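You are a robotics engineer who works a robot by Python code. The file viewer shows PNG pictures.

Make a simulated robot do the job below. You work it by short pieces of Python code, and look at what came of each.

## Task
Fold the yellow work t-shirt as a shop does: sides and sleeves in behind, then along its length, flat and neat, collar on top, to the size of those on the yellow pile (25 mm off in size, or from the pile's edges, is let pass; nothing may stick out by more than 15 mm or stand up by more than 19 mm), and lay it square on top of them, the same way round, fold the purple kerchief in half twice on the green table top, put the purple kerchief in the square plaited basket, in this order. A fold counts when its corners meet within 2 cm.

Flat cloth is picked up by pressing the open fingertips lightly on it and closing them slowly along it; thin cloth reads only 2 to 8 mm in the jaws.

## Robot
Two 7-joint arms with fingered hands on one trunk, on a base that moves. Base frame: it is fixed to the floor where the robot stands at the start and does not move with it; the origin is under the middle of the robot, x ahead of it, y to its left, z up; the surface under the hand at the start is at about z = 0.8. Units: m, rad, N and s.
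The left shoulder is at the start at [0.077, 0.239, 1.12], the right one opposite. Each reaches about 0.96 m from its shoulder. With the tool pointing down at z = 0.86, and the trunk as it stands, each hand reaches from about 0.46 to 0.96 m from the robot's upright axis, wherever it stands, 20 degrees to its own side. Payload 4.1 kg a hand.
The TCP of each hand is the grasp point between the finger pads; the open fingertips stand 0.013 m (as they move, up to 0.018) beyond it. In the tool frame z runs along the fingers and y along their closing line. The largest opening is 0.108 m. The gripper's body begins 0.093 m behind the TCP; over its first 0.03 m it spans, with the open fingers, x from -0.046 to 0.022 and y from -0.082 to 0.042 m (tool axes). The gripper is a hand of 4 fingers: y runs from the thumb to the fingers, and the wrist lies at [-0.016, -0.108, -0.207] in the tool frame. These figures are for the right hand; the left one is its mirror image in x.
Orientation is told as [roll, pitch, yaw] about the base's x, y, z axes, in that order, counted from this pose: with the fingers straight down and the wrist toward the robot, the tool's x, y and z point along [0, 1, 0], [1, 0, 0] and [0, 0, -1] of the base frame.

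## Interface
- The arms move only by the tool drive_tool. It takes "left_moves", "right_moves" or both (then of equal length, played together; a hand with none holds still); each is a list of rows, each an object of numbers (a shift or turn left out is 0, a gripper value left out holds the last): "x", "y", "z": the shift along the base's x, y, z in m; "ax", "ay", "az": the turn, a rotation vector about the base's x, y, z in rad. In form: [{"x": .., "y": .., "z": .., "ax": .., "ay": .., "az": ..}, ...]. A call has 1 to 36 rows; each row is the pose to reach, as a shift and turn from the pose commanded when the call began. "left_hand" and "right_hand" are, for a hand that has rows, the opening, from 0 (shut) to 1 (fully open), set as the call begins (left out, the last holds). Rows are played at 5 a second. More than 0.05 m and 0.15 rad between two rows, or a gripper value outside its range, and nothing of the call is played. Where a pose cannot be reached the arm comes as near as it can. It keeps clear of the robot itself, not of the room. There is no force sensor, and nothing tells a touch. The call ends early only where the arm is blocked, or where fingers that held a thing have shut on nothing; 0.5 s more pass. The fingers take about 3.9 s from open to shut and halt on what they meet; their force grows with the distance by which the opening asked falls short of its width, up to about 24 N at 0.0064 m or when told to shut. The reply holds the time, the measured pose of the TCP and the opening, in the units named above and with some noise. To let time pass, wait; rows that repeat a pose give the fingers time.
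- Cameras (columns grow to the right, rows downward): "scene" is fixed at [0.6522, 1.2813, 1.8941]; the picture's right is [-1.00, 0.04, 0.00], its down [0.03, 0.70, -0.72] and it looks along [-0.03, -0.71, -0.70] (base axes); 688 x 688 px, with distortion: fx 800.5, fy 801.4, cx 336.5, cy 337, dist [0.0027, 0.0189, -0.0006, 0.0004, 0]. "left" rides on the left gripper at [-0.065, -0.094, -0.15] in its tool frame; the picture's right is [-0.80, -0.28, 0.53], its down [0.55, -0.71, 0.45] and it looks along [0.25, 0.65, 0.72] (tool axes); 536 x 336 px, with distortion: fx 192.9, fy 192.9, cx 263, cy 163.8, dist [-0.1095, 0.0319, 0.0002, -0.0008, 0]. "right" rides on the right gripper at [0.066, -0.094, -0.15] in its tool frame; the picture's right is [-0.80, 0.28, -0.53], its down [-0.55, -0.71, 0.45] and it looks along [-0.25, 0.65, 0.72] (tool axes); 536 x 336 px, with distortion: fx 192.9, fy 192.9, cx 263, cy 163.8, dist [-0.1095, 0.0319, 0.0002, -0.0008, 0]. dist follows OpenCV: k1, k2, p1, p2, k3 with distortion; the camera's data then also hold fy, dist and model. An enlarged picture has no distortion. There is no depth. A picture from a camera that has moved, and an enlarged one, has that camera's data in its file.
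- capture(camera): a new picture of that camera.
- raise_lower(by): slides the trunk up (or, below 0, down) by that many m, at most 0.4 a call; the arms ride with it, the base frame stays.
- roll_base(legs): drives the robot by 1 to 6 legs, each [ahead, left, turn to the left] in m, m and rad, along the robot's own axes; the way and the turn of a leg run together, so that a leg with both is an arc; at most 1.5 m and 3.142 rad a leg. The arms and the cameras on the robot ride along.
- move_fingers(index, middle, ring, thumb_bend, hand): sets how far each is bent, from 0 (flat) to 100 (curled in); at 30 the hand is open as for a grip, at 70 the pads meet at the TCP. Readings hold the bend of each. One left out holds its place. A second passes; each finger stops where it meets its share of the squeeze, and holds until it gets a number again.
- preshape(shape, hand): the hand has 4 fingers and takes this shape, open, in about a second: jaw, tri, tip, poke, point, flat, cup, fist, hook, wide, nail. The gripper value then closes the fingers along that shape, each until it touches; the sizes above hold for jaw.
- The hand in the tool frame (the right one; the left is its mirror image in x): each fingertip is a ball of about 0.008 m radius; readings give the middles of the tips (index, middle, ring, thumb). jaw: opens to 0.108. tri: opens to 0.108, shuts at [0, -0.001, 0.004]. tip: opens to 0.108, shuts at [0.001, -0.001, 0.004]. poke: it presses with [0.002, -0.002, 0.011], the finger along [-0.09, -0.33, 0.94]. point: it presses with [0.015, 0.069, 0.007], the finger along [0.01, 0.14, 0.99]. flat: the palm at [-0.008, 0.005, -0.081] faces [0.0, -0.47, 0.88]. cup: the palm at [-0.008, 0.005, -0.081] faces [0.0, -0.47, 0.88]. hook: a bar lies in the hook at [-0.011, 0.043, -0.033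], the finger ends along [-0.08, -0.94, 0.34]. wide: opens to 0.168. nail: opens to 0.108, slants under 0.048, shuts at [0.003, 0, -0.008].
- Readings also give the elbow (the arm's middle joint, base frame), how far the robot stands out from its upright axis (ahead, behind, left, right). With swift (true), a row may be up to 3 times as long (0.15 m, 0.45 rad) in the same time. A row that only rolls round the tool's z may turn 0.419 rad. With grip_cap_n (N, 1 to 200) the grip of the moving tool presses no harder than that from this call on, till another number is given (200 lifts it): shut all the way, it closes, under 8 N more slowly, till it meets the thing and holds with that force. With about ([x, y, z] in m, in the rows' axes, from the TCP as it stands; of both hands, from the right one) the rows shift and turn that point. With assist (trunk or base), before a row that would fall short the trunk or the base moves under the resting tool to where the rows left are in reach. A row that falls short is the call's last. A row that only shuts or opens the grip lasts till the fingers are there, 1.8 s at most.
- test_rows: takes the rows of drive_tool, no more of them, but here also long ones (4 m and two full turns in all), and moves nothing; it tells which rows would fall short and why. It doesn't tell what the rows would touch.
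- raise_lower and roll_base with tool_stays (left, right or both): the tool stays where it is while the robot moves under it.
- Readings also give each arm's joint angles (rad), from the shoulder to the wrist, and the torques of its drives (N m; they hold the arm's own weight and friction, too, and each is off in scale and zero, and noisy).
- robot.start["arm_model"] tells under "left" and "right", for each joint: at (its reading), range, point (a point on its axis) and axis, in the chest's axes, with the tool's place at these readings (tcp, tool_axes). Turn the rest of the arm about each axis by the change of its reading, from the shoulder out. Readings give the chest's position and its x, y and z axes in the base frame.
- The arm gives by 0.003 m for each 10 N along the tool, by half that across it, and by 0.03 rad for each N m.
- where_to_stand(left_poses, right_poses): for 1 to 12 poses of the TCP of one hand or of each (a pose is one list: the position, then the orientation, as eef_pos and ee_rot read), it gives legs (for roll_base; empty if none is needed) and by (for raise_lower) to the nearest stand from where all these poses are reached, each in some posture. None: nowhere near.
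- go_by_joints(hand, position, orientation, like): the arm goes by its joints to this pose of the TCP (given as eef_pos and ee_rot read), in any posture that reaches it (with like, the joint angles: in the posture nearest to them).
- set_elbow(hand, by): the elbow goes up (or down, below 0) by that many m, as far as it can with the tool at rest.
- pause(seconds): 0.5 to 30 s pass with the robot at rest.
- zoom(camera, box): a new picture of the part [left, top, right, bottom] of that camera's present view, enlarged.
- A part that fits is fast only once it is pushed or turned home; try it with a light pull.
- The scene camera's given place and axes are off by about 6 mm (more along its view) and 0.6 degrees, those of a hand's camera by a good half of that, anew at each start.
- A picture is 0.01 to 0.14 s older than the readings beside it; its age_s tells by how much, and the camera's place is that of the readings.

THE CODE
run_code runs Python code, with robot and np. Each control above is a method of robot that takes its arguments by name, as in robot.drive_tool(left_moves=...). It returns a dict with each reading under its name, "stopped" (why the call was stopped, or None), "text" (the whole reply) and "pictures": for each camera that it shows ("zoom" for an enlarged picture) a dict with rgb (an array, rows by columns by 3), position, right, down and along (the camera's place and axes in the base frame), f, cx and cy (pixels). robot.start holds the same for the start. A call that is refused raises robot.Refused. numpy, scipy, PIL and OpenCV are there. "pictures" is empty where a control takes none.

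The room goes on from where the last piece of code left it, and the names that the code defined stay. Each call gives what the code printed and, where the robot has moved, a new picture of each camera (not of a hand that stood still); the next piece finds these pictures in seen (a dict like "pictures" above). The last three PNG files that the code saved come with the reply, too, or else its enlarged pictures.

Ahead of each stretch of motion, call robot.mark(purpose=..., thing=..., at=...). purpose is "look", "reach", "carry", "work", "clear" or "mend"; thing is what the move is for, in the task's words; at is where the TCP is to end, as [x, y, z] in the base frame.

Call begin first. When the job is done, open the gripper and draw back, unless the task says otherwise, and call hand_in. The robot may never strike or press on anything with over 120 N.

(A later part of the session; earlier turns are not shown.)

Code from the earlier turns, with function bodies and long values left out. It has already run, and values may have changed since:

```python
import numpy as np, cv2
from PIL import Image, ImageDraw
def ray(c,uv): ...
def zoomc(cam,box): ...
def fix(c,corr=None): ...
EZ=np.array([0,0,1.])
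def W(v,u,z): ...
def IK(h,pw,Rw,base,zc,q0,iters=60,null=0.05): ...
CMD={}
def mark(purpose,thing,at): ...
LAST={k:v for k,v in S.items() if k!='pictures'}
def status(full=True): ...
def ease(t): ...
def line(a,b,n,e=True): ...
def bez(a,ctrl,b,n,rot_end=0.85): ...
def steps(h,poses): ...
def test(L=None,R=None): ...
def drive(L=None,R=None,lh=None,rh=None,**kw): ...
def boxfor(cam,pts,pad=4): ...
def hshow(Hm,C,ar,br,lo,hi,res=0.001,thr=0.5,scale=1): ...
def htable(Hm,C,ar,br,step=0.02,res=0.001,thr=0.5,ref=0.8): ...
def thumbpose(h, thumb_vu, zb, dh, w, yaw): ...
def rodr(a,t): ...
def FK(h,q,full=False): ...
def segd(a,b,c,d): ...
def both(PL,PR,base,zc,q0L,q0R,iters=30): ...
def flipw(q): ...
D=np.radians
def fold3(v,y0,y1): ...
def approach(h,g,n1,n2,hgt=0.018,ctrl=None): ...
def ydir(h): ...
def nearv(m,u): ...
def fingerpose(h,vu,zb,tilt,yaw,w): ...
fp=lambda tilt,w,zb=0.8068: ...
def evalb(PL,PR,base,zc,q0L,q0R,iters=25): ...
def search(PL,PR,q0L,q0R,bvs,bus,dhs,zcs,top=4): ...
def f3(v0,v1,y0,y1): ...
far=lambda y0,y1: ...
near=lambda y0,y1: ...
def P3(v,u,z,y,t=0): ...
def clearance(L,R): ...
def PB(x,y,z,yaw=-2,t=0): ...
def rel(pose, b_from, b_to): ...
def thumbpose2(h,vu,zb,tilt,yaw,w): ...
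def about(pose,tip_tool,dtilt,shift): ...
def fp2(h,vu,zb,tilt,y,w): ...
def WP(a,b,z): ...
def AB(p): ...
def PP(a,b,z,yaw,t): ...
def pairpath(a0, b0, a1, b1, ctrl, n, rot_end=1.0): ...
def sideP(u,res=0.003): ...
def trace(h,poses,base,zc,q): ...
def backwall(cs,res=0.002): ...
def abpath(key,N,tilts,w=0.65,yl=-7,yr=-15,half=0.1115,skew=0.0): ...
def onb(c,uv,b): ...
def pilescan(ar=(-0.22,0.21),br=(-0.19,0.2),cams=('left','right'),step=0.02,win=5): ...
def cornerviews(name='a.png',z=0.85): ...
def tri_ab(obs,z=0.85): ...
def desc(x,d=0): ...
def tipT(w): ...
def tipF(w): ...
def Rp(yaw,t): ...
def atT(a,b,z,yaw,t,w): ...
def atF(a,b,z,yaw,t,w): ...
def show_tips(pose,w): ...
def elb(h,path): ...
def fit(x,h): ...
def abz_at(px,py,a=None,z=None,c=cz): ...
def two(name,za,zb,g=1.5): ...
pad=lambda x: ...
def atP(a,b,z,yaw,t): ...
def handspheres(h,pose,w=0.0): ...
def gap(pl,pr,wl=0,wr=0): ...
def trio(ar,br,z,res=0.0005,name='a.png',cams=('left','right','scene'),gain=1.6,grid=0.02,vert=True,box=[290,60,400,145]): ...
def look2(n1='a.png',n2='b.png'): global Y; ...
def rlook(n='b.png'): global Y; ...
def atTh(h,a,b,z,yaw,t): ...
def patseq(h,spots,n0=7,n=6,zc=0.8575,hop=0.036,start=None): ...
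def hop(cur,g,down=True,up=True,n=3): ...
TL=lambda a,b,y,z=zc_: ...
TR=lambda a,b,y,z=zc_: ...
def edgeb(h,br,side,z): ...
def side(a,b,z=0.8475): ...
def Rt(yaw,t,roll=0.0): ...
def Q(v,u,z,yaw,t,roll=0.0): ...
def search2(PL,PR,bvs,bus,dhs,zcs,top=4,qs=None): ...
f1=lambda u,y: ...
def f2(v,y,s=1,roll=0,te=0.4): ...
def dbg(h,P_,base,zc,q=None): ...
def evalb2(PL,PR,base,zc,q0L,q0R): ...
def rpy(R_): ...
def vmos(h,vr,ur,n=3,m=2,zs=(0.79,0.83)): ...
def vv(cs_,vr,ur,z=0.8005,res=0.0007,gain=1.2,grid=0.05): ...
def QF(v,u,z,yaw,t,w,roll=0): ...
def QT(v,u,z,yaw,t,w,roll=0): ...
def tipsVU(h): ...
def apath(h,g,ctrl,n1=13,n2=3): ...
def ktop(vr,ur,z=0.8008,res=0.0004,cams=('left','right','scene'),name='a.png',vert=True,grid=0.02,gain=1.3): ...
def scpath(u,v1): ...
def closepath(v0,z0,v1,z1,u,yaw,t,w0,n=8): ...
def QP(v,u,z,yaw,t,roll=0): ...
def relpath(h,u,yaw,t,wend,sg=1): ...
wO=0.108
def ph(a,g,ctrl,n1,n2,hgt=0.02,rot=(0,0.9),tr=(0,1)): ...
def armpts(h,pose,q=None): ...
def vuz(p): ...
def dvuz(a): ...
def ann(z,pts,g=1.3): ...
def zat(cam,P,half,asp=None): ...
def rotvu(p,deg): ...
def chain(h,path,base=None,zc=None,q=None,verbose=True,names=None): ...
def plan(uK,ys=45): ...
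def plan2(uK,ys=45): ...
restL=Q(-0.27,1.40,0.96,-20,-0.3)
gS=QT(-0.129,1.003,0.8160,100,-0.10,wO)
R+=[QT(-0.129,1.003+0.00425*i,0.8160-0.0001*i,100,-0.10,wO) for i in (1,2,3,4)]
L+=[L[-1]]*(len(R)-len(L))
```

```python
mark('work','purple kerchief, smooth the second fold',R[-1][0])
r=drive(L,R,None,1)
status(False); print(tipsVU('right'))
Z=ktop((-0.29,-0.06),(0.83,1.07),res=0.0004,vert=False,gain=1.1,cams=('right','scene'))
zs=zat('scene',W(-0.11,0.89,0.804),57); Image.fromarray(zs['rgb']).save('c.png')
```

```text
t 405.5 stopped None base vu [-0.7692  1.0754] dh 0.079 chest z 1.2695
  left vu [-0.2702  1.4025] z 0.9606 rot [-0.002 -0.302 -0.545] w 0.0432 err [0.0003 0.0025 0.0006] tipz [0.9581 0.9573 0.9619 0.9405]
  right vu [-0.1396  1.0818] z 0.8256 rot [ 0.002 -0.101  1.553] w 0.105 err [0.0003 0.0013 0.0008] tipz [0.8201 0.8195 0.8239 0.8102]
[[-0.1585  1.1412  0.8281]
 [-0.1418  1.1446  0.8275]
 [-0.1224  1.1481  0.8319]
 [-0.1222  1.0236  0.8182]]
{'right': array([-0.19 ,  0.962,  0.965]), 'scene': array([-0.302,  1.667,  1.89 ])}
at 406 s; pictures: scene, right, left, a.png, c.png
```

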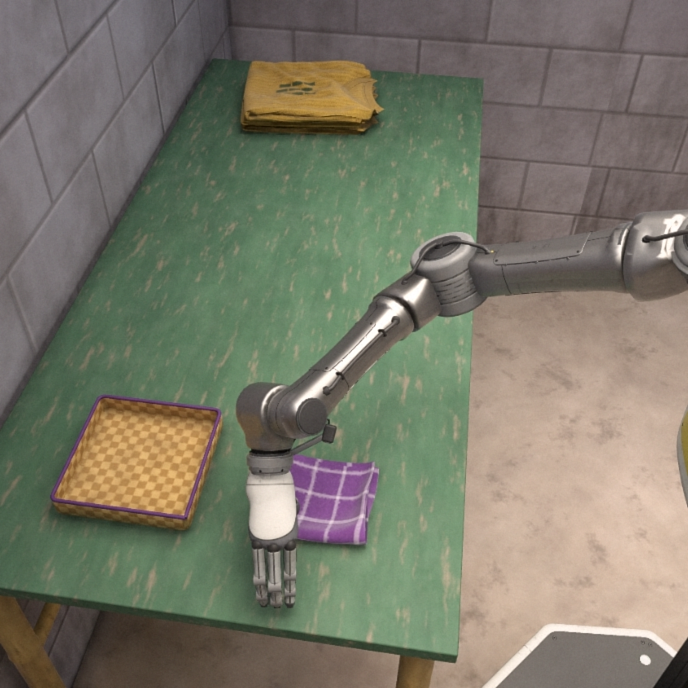

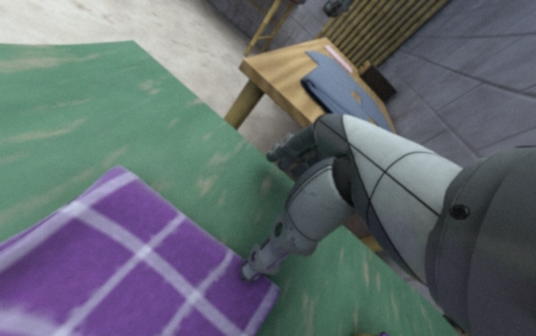

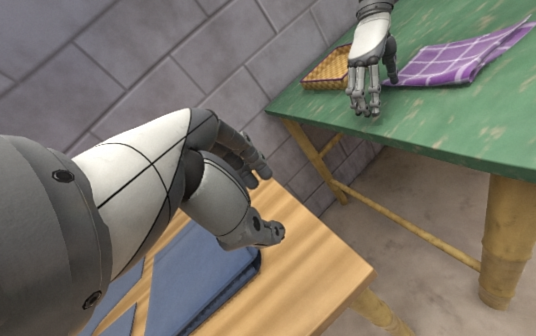

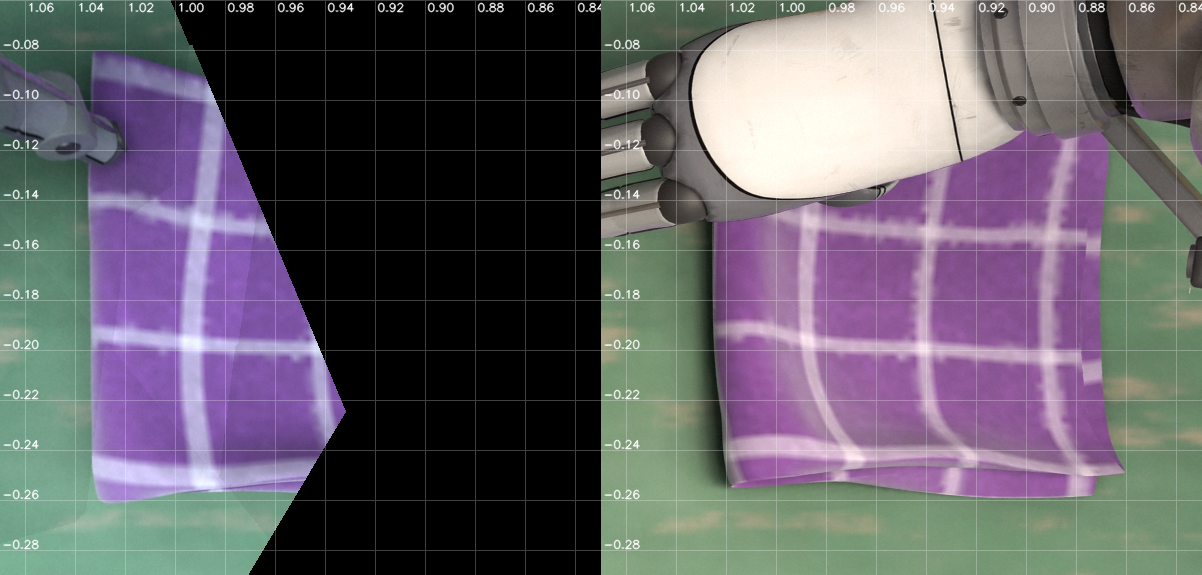

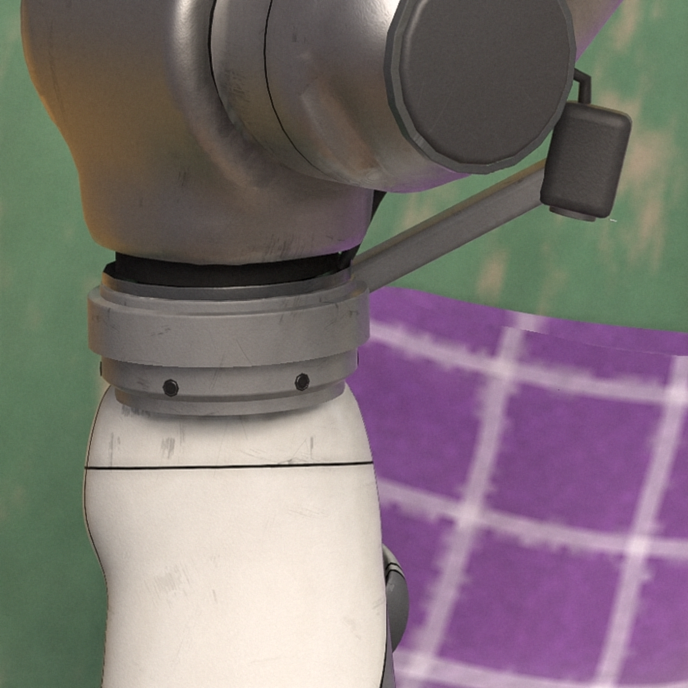

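```python
zl=zoomc('left',[380,5,536,103]); Image.fromarray(zl['rgb']).resize((1608,996),Image.LANCZOS).save('a.png')
zs=zat('scene',W(-0.22,0.94,0.804),57); Image.fromarray(zs['rgb']).save('c.png')
print(vuz(np.array(fix(zl)['position'])))
```

```text
[-0.419  1.39   1.077]
at 406 s; pictures: a.png, c.png
```

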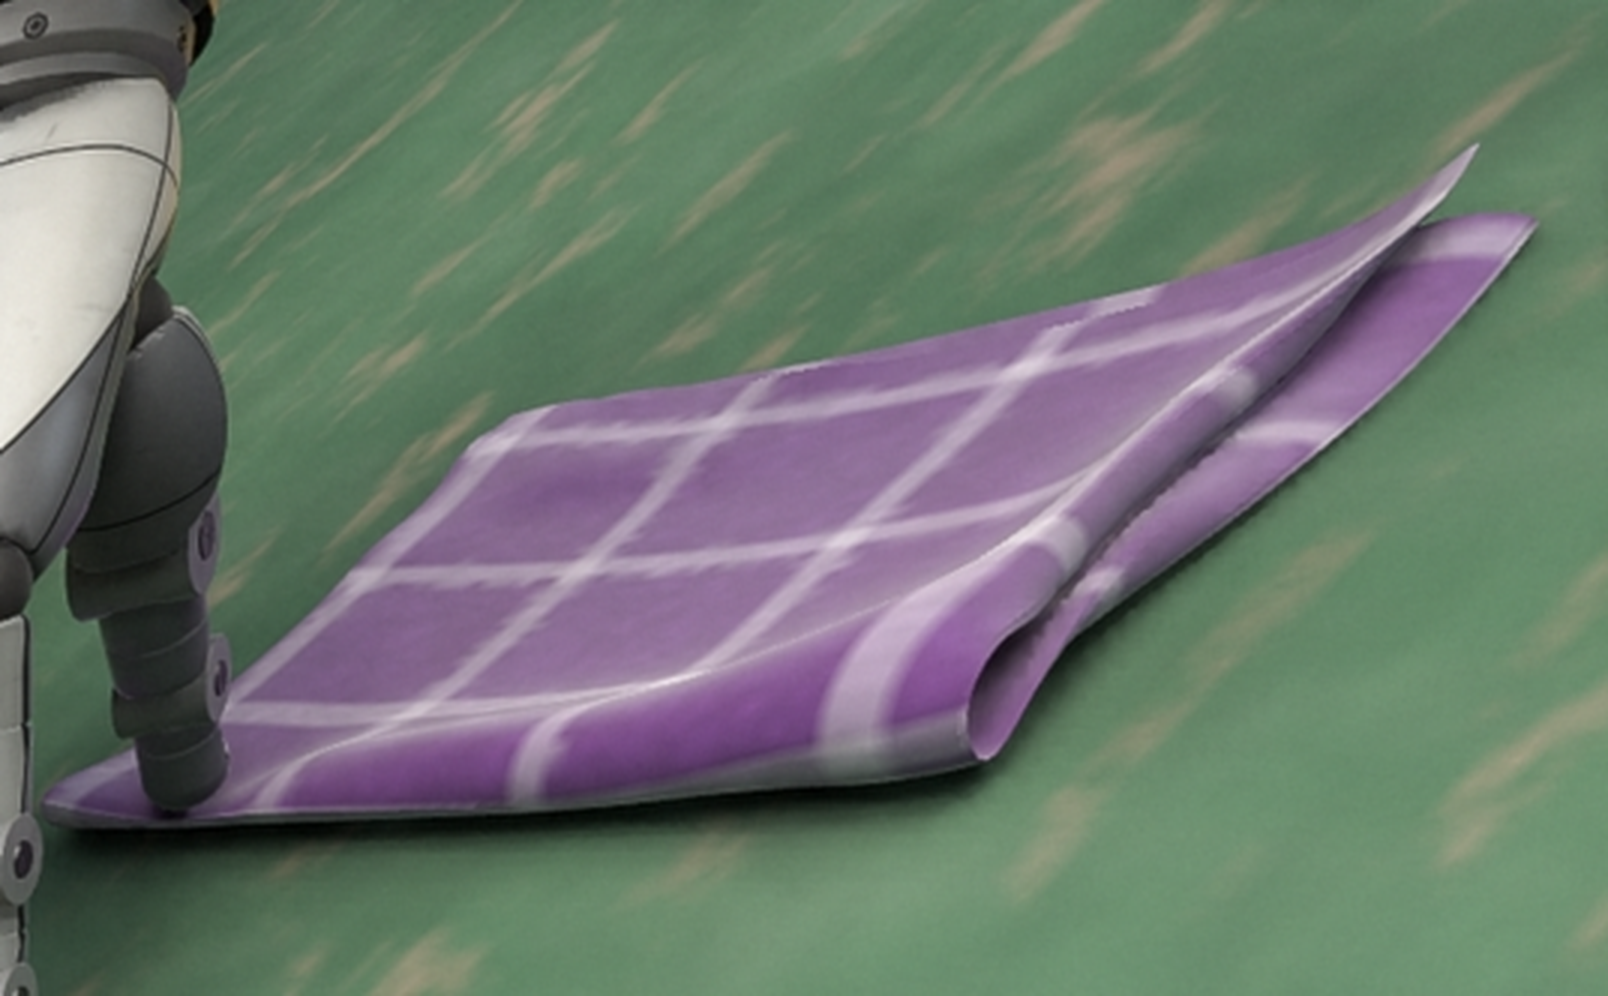

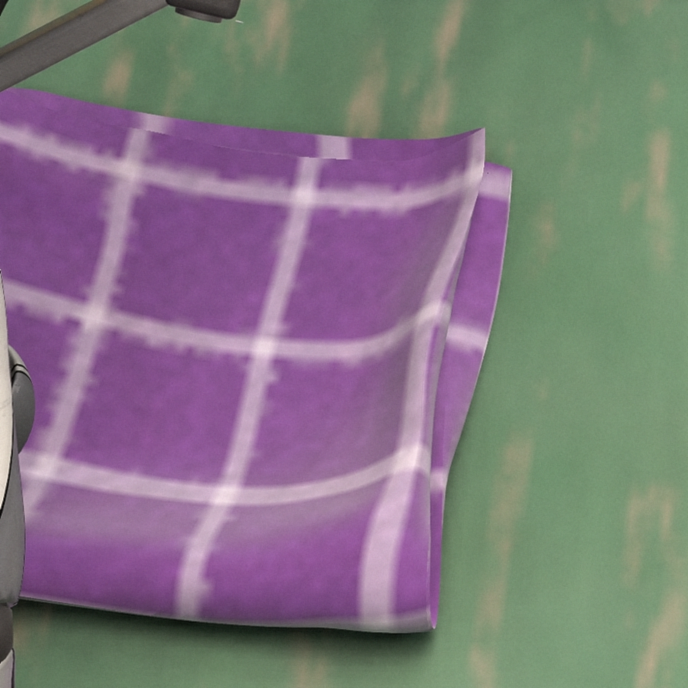

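```python
def tri(obs):
    A_=np.zeros((3,3)); b_=np.zeros(3)
    for c,uv in obs:
        c=fix(c); d=ray(c,np.array([uv],float))[0]; d/=np.linalg.norm(d); M=np.eye(3)-np.outer(d,d); A_+=M; b_+=M@c['position']
    P=np.linalg.solve(A_,b_); res=[]
    for c,uv in obs:
        c=fix(c); d=ray(c,np.array([uv],float))[0]; d/=np.linalg.norm(d); e=P-c['position']; res.append(round(float(np.linalg.norm(e-d*(e@d))),4))
    return P,res
print(zl['rgb'].shape)
sx=zl['rgb'].shape[1]/1608; sy=zl['rgb'].shape[0]/996
a,ra=tri([(zl,(1478*sx,144*sy)),(zs,(484,128))]); b_,rb=tri([(zl,(1537*sx,218*sy)),(zs,(512,170))])
print(vuz(a),ra,vuz(b_),rb,np.linalg.norm(a-b_))
```

```text
(332, 536, 3)
[-0.249  0.875  0.819] [0.0009, 0.0009] [-0.258  0.877  0.805] [0.001, 0.001] 0.01660575907005893
at 406 s; pictures: none, as the robot has not moved
```

```python
gP=Q(-0.238,0.950,0.8150,82,-0.021)
a=(CMD['right'][0]+0.016*EZ,CMD['right'][1])
R=[a]+ph(a,gP,[W(-0.15,1.06,0.875),W(-0.23,0.96,0.87)],8,4,hgt=0.034)+[gP]
for p in R: print(vuz(p[0]+p[1]@tipT(wO)),vuz(p[0]+p[1]@tipF(wO)))
if test(None,R):
    mark('work','purple kerchief, press the folds flat',gP[0])
    r=drive(None,R)
    status(False); print(tipsVU('right'))
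    Z=ktop((-0.29,-0.06),(0.83,1.07),res=0.0004,vert=False,gain=1.1,cams=('right','scene'))
    zs=zat('scene',W(-0.11,0.89,0.804),57); Image.fromarray(zs['rgb']).save('c.png')
```

```text
[-0.129  1.02   0.832] [-0.15   1.142  0.843]
[-0.136  1.012  0.841] [-0.153  1.134  0.851]
[-0.149  0.997  0.85 ] [-0.16   1.12   0.858]
[-0.167  0.975  0.856] [-0.173  1.099  0.864]
[-0.19   0.95   0.859] [-0.19   1.073  0.865]
[-0.212  0.925  0.858] [-0.206  1.049  0.863]
[-0.23   0.905  0.855] [-0.219  1.029  0.858]
[-0.242  0.894  0.85 ] [-0.226  1.016  0.852]
[-0.247  0.889  0.845] [-0.229  1.011  0.846]
[-0.247  0.889  0.833] [-0.229  1.011  0.834]
[-0.247  0.889  0.823] [-0.229  1.011  0.824]
[-0.247  0.889  0.815] [-0.229  1.011  0.817]
[-0.247  0.889  0.811] [-0.229  1.011  0.812]
[-0.247  0.889  0.811] [-0.229  1.011  0.812]
R steps [0.032 0.049]
every row is in reach
t 408.8 stopped None base vu [-0.7692  1.0754] dh 0.079 chest z 1.2684
  left vu [-0.2705  1.4021] z 0.9606 rot [-0.002 -0.302 -0.545] w 0.0432 err [-0.0001  0.0022  0.0006] tipz [0.9581 0.9573 0.9619 0.9405]
  right vu [-0.2382  0.9507] z 0.8162 rot [ 0.002 -0.021  1.241] w 0.105 err [-0.      0.0007  0.0012] tipz [0.8054 0.8046 0.8095 0.8056]
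[[-0.2386  1.0136  0.8134]
 [-0.2203  1.0107  0.8126]
 [-0.2015  1.0088  0.8175]
 [-0.2396  0.8896  0.8136]]
{'right': array([-0.321,  0.863,  0.964]), 'scene': array([-0.302,  1.667,  1.89 ])}
at 409 s; pictures: scene, right, a.png, c.png
```

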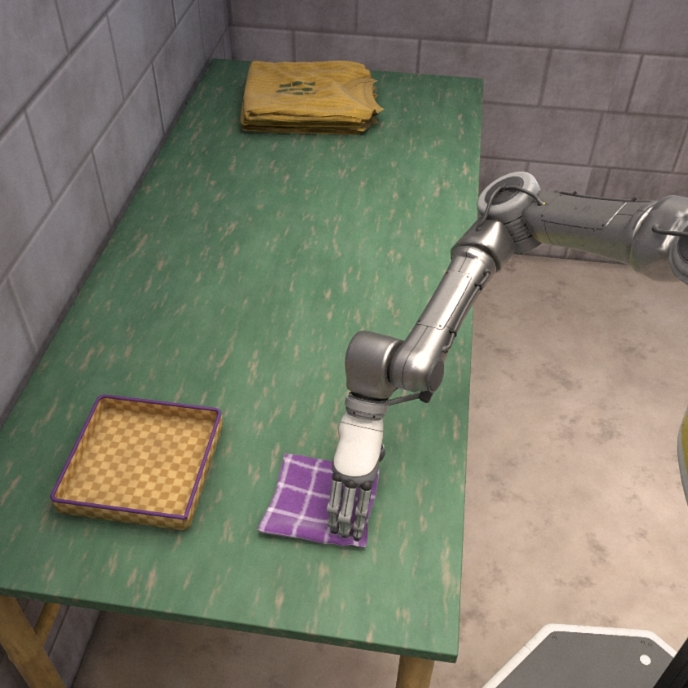

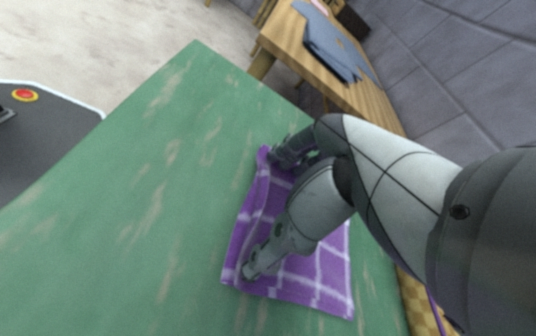

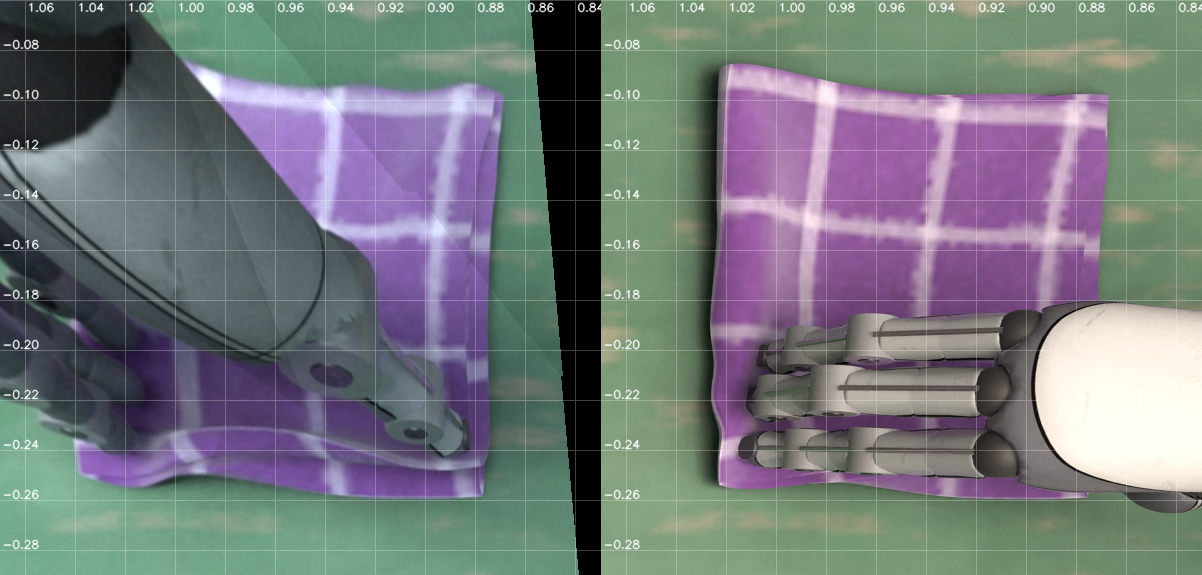

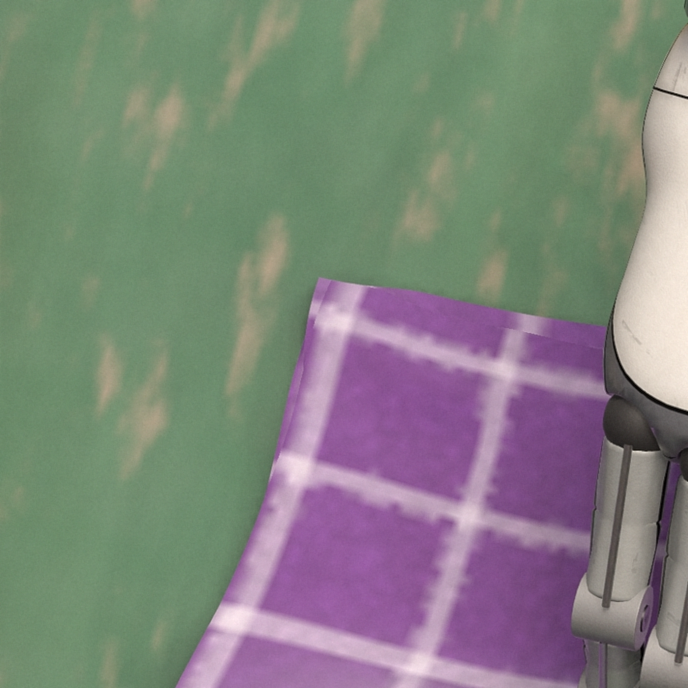

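```python
zP=0.8122
gD=Q(-0.170,0.945,zP,135,-0.021)
a=(CMD['right'][0]+0.018*EZ,CMD['right'][1])
R=[a]+ph(a,gD,[W(-0.225,0.948,0.865),W(-0.175,0.945,0.86)],9,3,hgt=0.020)
uK=0.96
def slidepath(n=18):
    P=[]
    for t in np.arange(1,n+1)/n:
        s=0.6*t+0.4*ease(t); k=min(1,t/0.88); k=0.7*k+0.3*ease(k)
        P.append(Q(-0.170+(-0.354+0.170)*s,0.945+(uK+0.072-0.945)*s,zP,135-90*k,-0.021))
    return P
SP=slidepath()
print(test(None,R+SP)); print([float(gap(CMD['left'],b,0.045,wO)[0]) for b in SP[::3]])
for p in R: print(vuz(p[0]+p[1]@tipT(wO)),vuz(p[0]+p[1]@tipF(wO)))
```

```text
R steps [0.018 0.125]
every row is in reach
True
[0.362, 0.346, 0.334, 0.319, 0.309, 0.306]
[-0.247  0.889  0.829] [-0.229  1.011  0.83 ]
[-0.237  0.888  0.836] [-0.232  1.012  0.837]
[-0.223  0.887  0.843] [-0.232  1.011  0.844]
[-0.206  0.887  0.848] [-0.23   1.009  0.85 ]
[-0.188  0.888  0.851] [-0.226  1.006  0.852]
[-0.169  0.89   0.85 ] [-0.222  1.002  0.852]
[-0.152  0.893  0.847] [-0.218  0.998  0.848]
[-0.138  0.897  0.841] [-0.216  0.994  0.842]
[-0.129  0.901  0.834] [-0.216  0.989  0.836]
[-0.126  0.901  0.828] [-0.214  0.989  0.83 ]
[-0.126  0.901  0.819] [-0.214  0.989  0.82 ]
[-0.126  0.901  0.812] [-0.214  0.989  0.813]
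[-0.126  0.901  0.808] [-0.214  0.989  0.81 ]
at 409 s; pictures: scene
```

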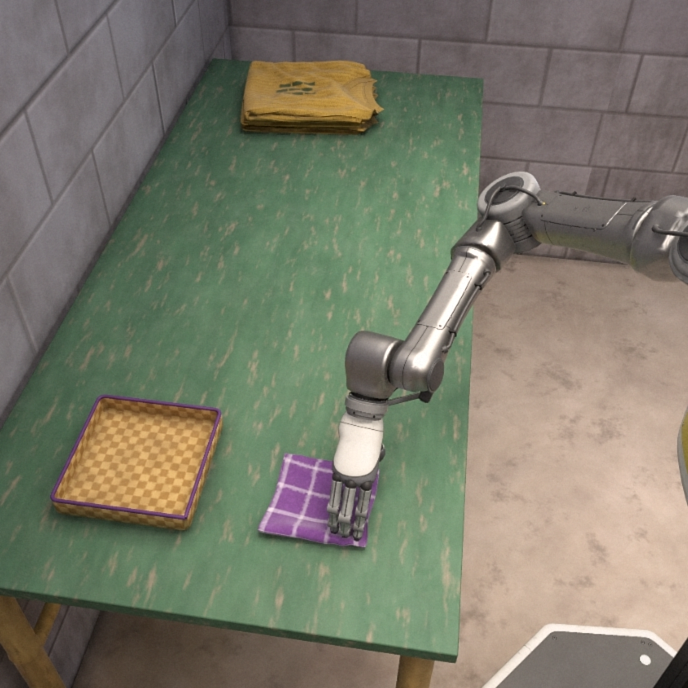

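```python
a=(CMD['right'][0]+0.024*EZ,CMD['right'][1])
R=[a]+ph(a,gD,[W(-0.225,0.948,0.865),W(-0.175,0.945,0.86)],9,3,hgt=0.020)+[gD]
mark('carry','purple kerchief, turn and slide its corners over the table edge',SP[-1][0])
r=drive(None,R+SP[:6])
status(False); print(tipsVU('right'))
Z=ktop((-0.34,-0.06),(0.81,1.10),res=0.0005,vert=False,gain=1.1,cams=('right','scene'))
zl=zoomc('left',[380,5,536,103]); Image.fromarray(zl['rgb']).resize((1072,664),Image.LANCZOS).save('b.png')
```

```text
t 413.2 stopped None base vu [-0.7692  1.0754] dh 0.079 chest z 1.2679
  left vu [-0.2709  1.4022] z 0.9609 rot [-0.002 -0.302 -0.545] w 0.0432 err [-0.0005  0.0023  0.0009] tipz [0.9584 0.9576 0.9622 0.9408]
  right vu [-0.2261  0.9722] z 0.8132 rot [-0.002 -0.016  1.592] w 0.105 err [-0.      0.0008  0.001 ] tipz [0.8021 0.802  0.8063 0.8029]
[[-0.248   1.0312  0.8101]
 [-0.2304  1.0338  0.81  ]
 [-0.2115  1.0394  0.8143]
 [-0.2064  0.9143  0.8109]]
{'right': array([-0.274,  0.862,  0.962]), 'scene': array([-0.302,  1.667,  1.89 ])}
at 413 s; pictures: scene, right, a.png, b.png
```

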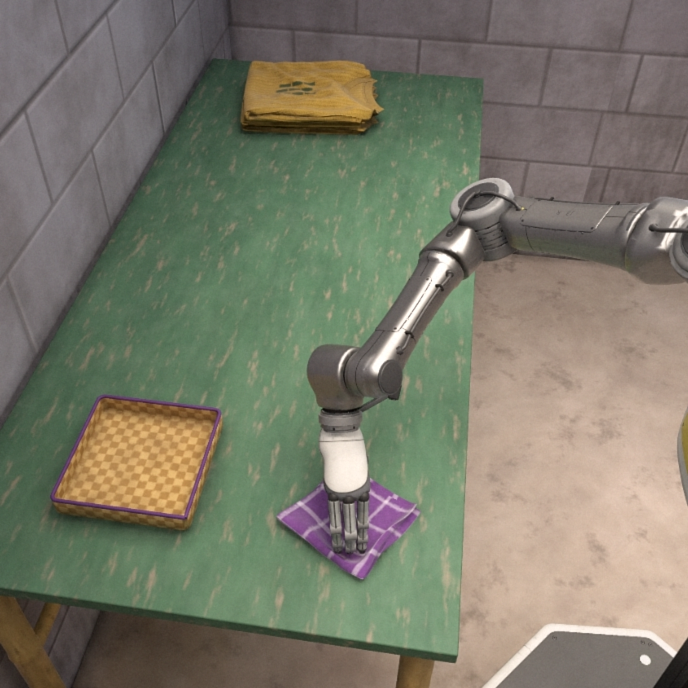

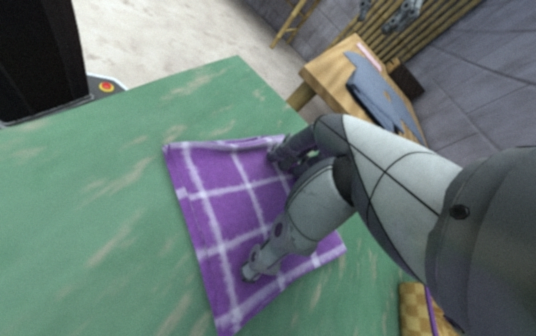

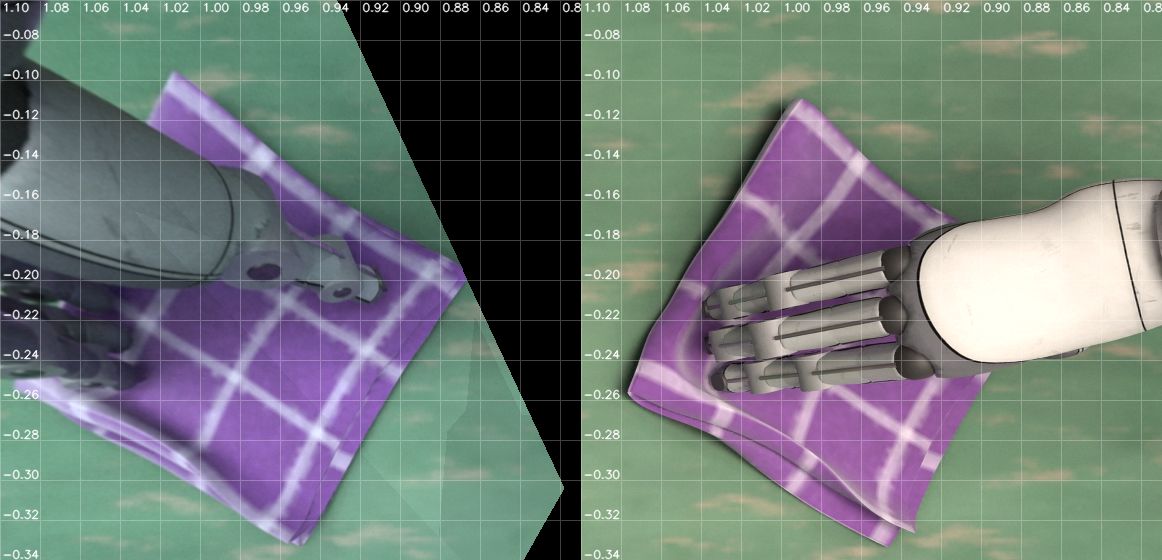

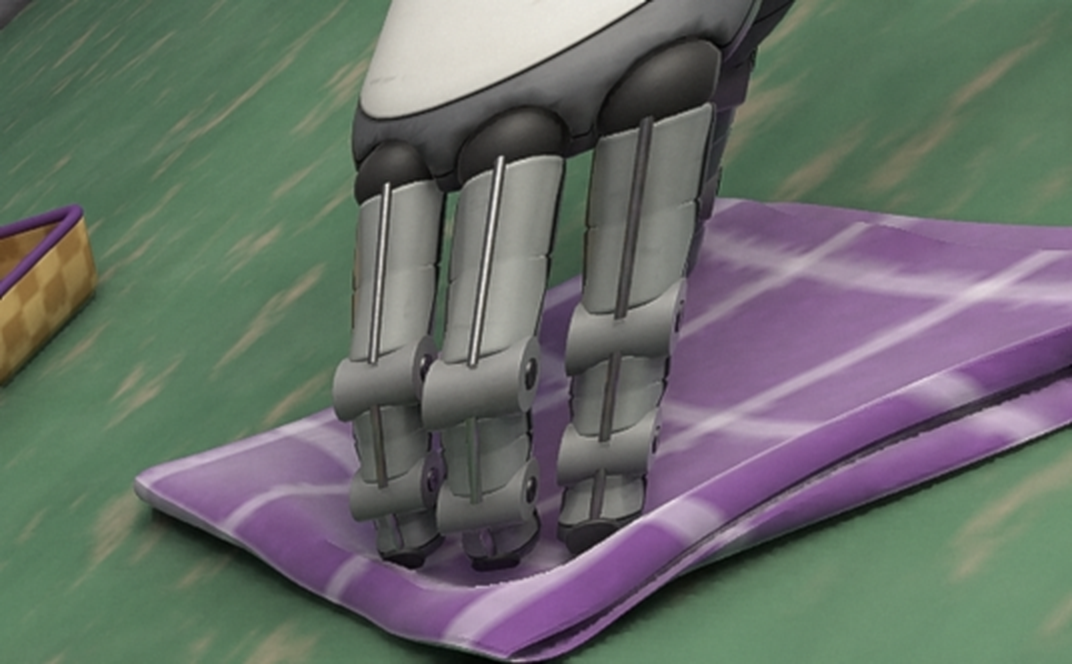

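```python
e=SP[-1]
R=SP[6:]+[e,(e[0]+0.010*EZ,e[1]),(e[0]+0.026*EZ,e[1])]
mark('carry','purple kerchief, turn and slide its corners over the table edge',e[0])
r=drive(None,R)
status(False); print(tipsVU('right'))
Z=ktop((-0.47,-0.23),(0.91,1.17),res=0.0004,vert=False,gain=1.1,cams=('right','scene'))
zl=zat('left',W(-0.38,1.02,0.80),50); Image.fromarray(zl['rgb']).resize((1072,664),Image.LANCZOS).save('b.png')
zr=zat('right',W(-0.415,0.97,0.80),40); Image.fromarray(np.clip(zr['rgb']*1.3,0,255).astype(np.uint8)).resize((1072,664),Image.LANCZOS).save('c.png')
```

```text
t 416.6 stopped None base vu [-0.7692  1.0754] dh 0.079 chest z 1.2679
  left vu [-0.2707  1.402 ] z 0.9602 rot [-0.002 -0.302 -0.545] w 0.0432 err [-0.0003  0.0021  0.0002] tipz [0.9577 0.9569 0.9615 0.9401]
  right vu [-0.3549  1.0327] z 0.8389 rot [-0.002 -0.017  0.593] w 0.105 err [-0.0007  0.0008  0.0007] tipz [0.8278 0.8276 0.832  0.8286]
[[-0.3172  1.083   0.8358]
 [-0.3037  1.0695  0.8356]
 [-0.2905  1.0568  0.84  ]
 [-0.3929  0.9848  0.8366]]
{'right': array([-0.473,  1.013,  0.987]), 'scene': array([-0.302,  1.667,  1.89 ])}
at 417 s; pictures: scene, right, a.png, b.png, c.png
```

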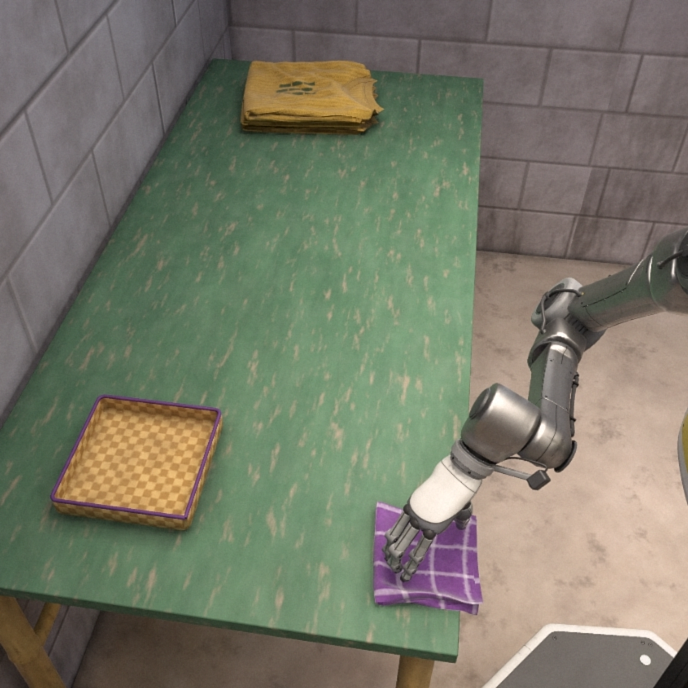

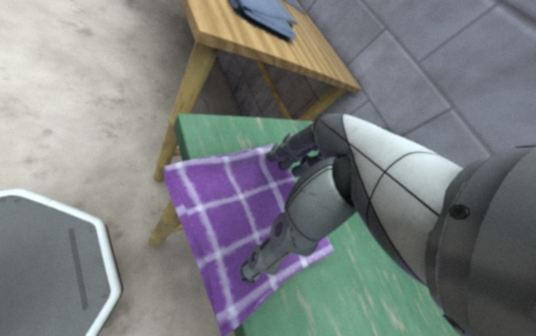

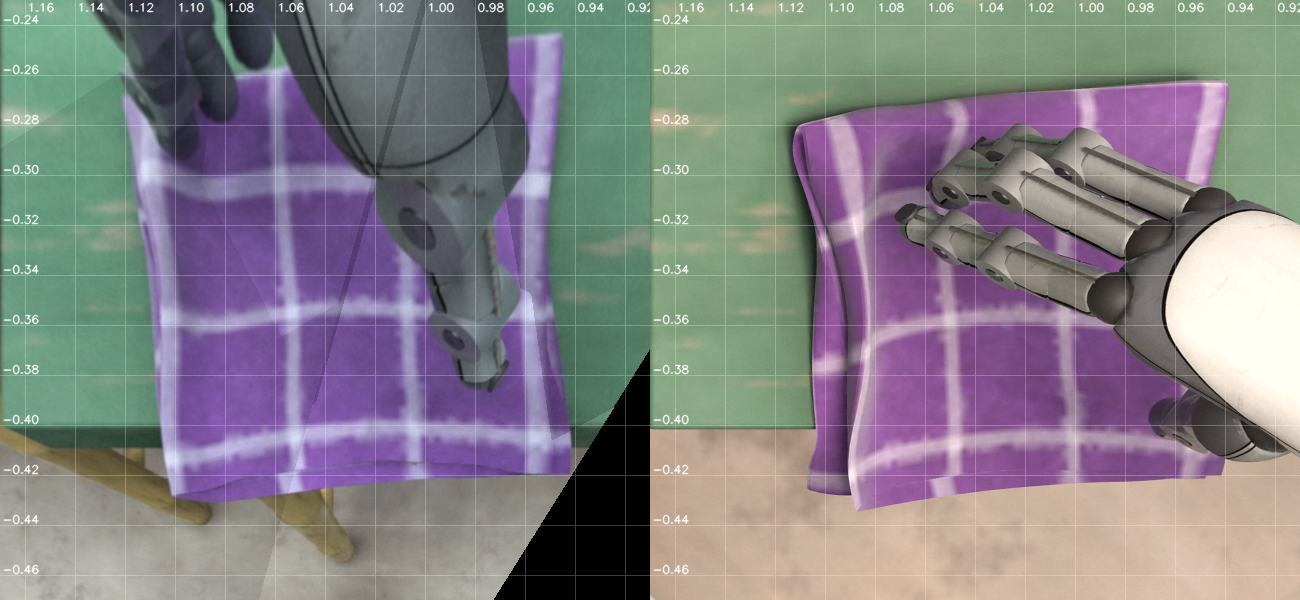

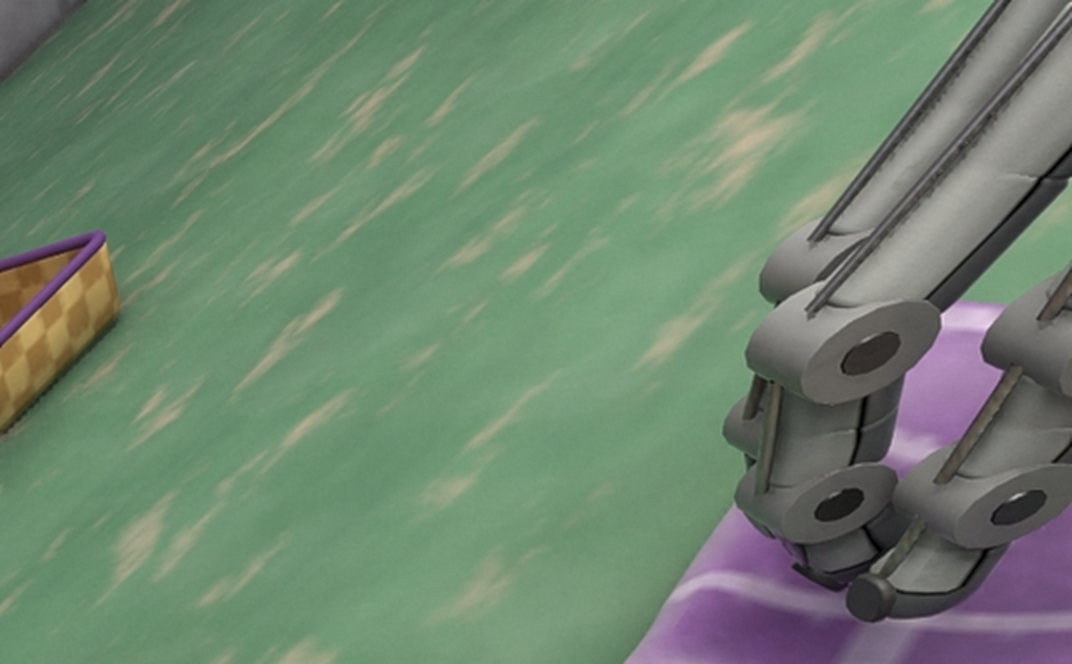

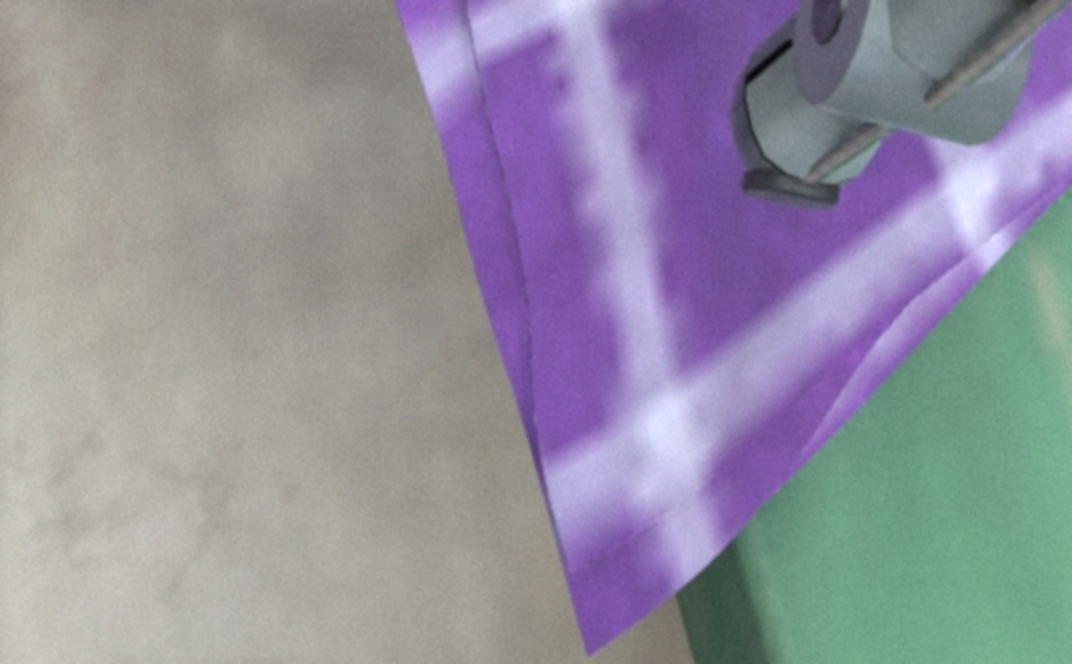

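```python
p1=Q(-0.3425,1.022,0.8116,45,-0.030); p2=Q(-0.3540,1.022,0.8116,45,-0.030)
R=[(p1[0]+0.020*EZ+(CMD['right'][0]-p1[0]-0.026*EZ)*0.3,p1[1]),(p1[0]+0.008*EZ,p1[1]),(p1[0]+0.002*EZ,p1[1]),p1]+line(p1,p2,3)+[p2,(p2[0]+0.010*EZ,p2[1]),(p2[0]+0.024*EZ,p2[1])]
mark('mend','purple kerchief, draw it farther over the table edge',p2[0])
r=drive(None,R)
status(False); print(tipsVU('right'))
Z=ktop((-0.47,-0.23),(0.91,1.17),res=0.0004,vert=False,gain=1.1,cams=('right','scene'))
zr=zat('right',W(-0.415,0.96,0.80),40); Image.fromarray(np.clip(zr['rgb']*1.3,0,255).astype(np.uint8)).resize((1072,664),Image.LANCZOS).save('c.png')
zs=zat('scene',W(-0.38,1.03,0.804),62); Image.fromarray(zs['rgb']).save('b.png')
```

```text
t 419.2 stopped None base vu [-0.7692  1.0754] dh 0.079 chest z 1.2686
  left vu [-0.2708  1.402 ] z 0.9604 rot [-0.002 -0.302 -0.545] w 0.0432 err [-0.0004  0.0021  0.0004] tipz [0.9579 0.9571 0.9617 0.9403]
  right vu [-0.3544  1.0234] z 0.8367 rot [ 0.    -0.028  0.593] w 0.105 err [-0.0001  0.0014  0.0011] tipz [0.8263 0.826  0.8305 0.8257]
[[-0.3167  1.0738  0.8343]
 [-0.3032  1.0602  0.834 ]
 [-0.29    1.0475  0.8385]
 [-0.3924  0.9755  0.8337]]
{'right': array([-0.474,  1.003,  0.984]), 'scene': array([-0.302,  1.667,  1.89 ])}
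at 419 s; pictures: scene, right, a.png, c.png, b.png
```

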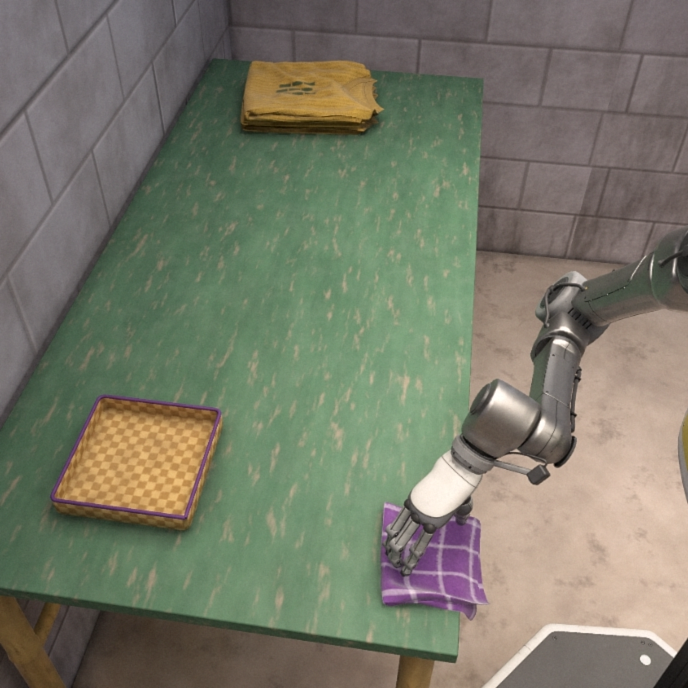

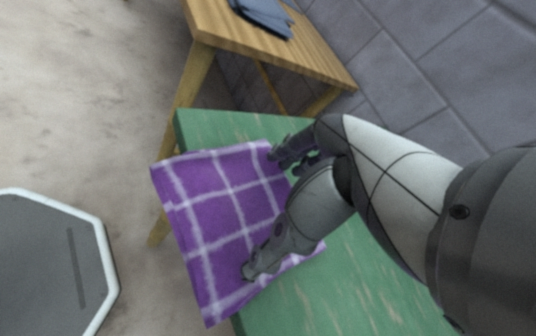

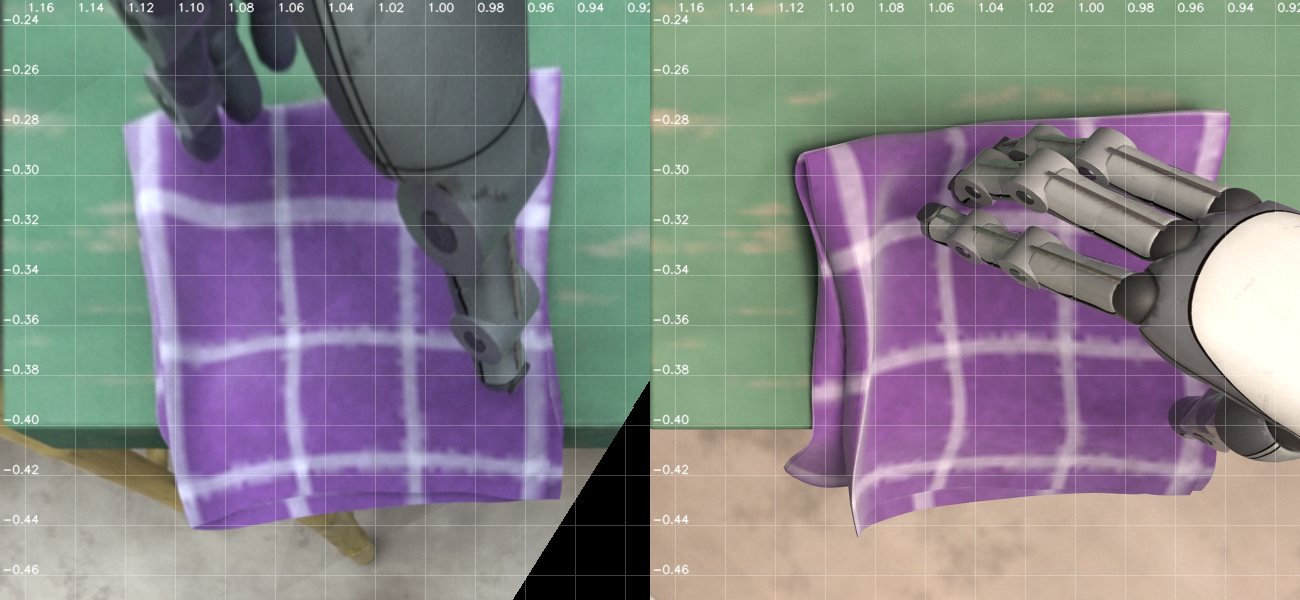

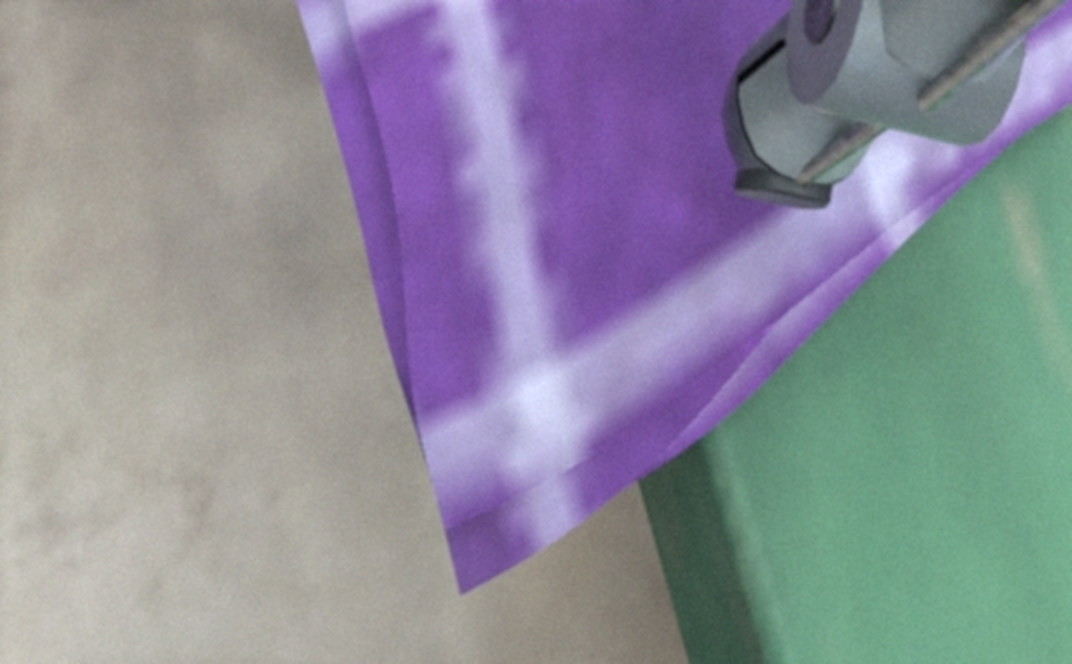

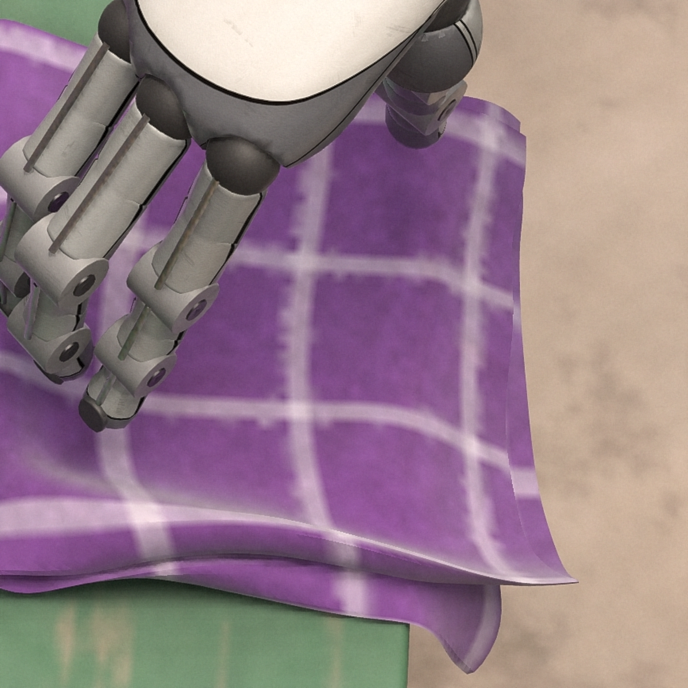

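```python
wK=0.078; tK=0.65
op=[(-0.408,0.969,0.835),(-0.424,0.955,0.831),(-0.438,0.942,0.821),(-0.448,0.933,0.807),(-0.452,0.929,0.792),(-0.451,0.930,0.779),(-0.447,0.934,0.771),(-0.441,0.939,0.768)]
R=[]
for i,(v,u,z) in enumerate(op,1):
    w=max(wK,0.108-0.0056*i); t=0.03+(tK-0.03)*min(1,i/7)
    R.append(QT(v,u,z,45,-t,w)); print(vuz(R[-1][0]+R[-1][1]@tipF(w)))
Rin=[QT(-0.431,0.947,0.768,45,-tK,wK),QT(-0.420,0.957,0.768,45,-tK,wK),QT(-0.4145,0.963,0.768,45,-tK,wK)]
print(test(None,R+Rin)); elb('right',R+Rin)
```

```text
[-0.325  1.052  0.848]
[-0.346  1.033  0.853]
[-0.365  1.015  0.851]
[-0.381  1.     0.844]
[-0.391  0.99   0.835]
[-0.394  0.987  0.828]
[-0.394  0.987  0.827]
[-0.388  0.992  0.824]
R steps [0.025 0.089]
every row is in reach
True
right 0 [ 0.14  0.76 -1.03  2.4   0.07 -1.11  0.63] 0.0 elbow [-0.5907  0.6041] 0.979 wrist [-0.4484  0.9055] 1.038
right 3 [-0.28  0.86 -0.89  2.34 -0.28 -0.53  0.66] 0.0 elbow [-0.7348  0.5632] 1.009 wrist [-0.5297  0.8282] 0.98
right 6 [-0.51  0.66 -0.65  2.09 -0.44  0.03  0.62] 0.0 elbow [-0.8287  0.619 ] 0.991 wrist [-0.5597  0.7982] 0.901
right 9 [-0.42  0.63 -0.7   2.06 -0.44 -0.04  0.64] 0.0 elbow [-0.7973  0.6282] 0.97 wrist [-0.5327  0.8212] 0.898
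right 10 [-0.4   0.63 -0.71  2.05 -0.44 -0.06  0.65] 0.0 elbow [-0.7905  0.6308] 0.966 wrist [-0.5272  0.8272] 0.898
at 419 s; pictures: scene
```

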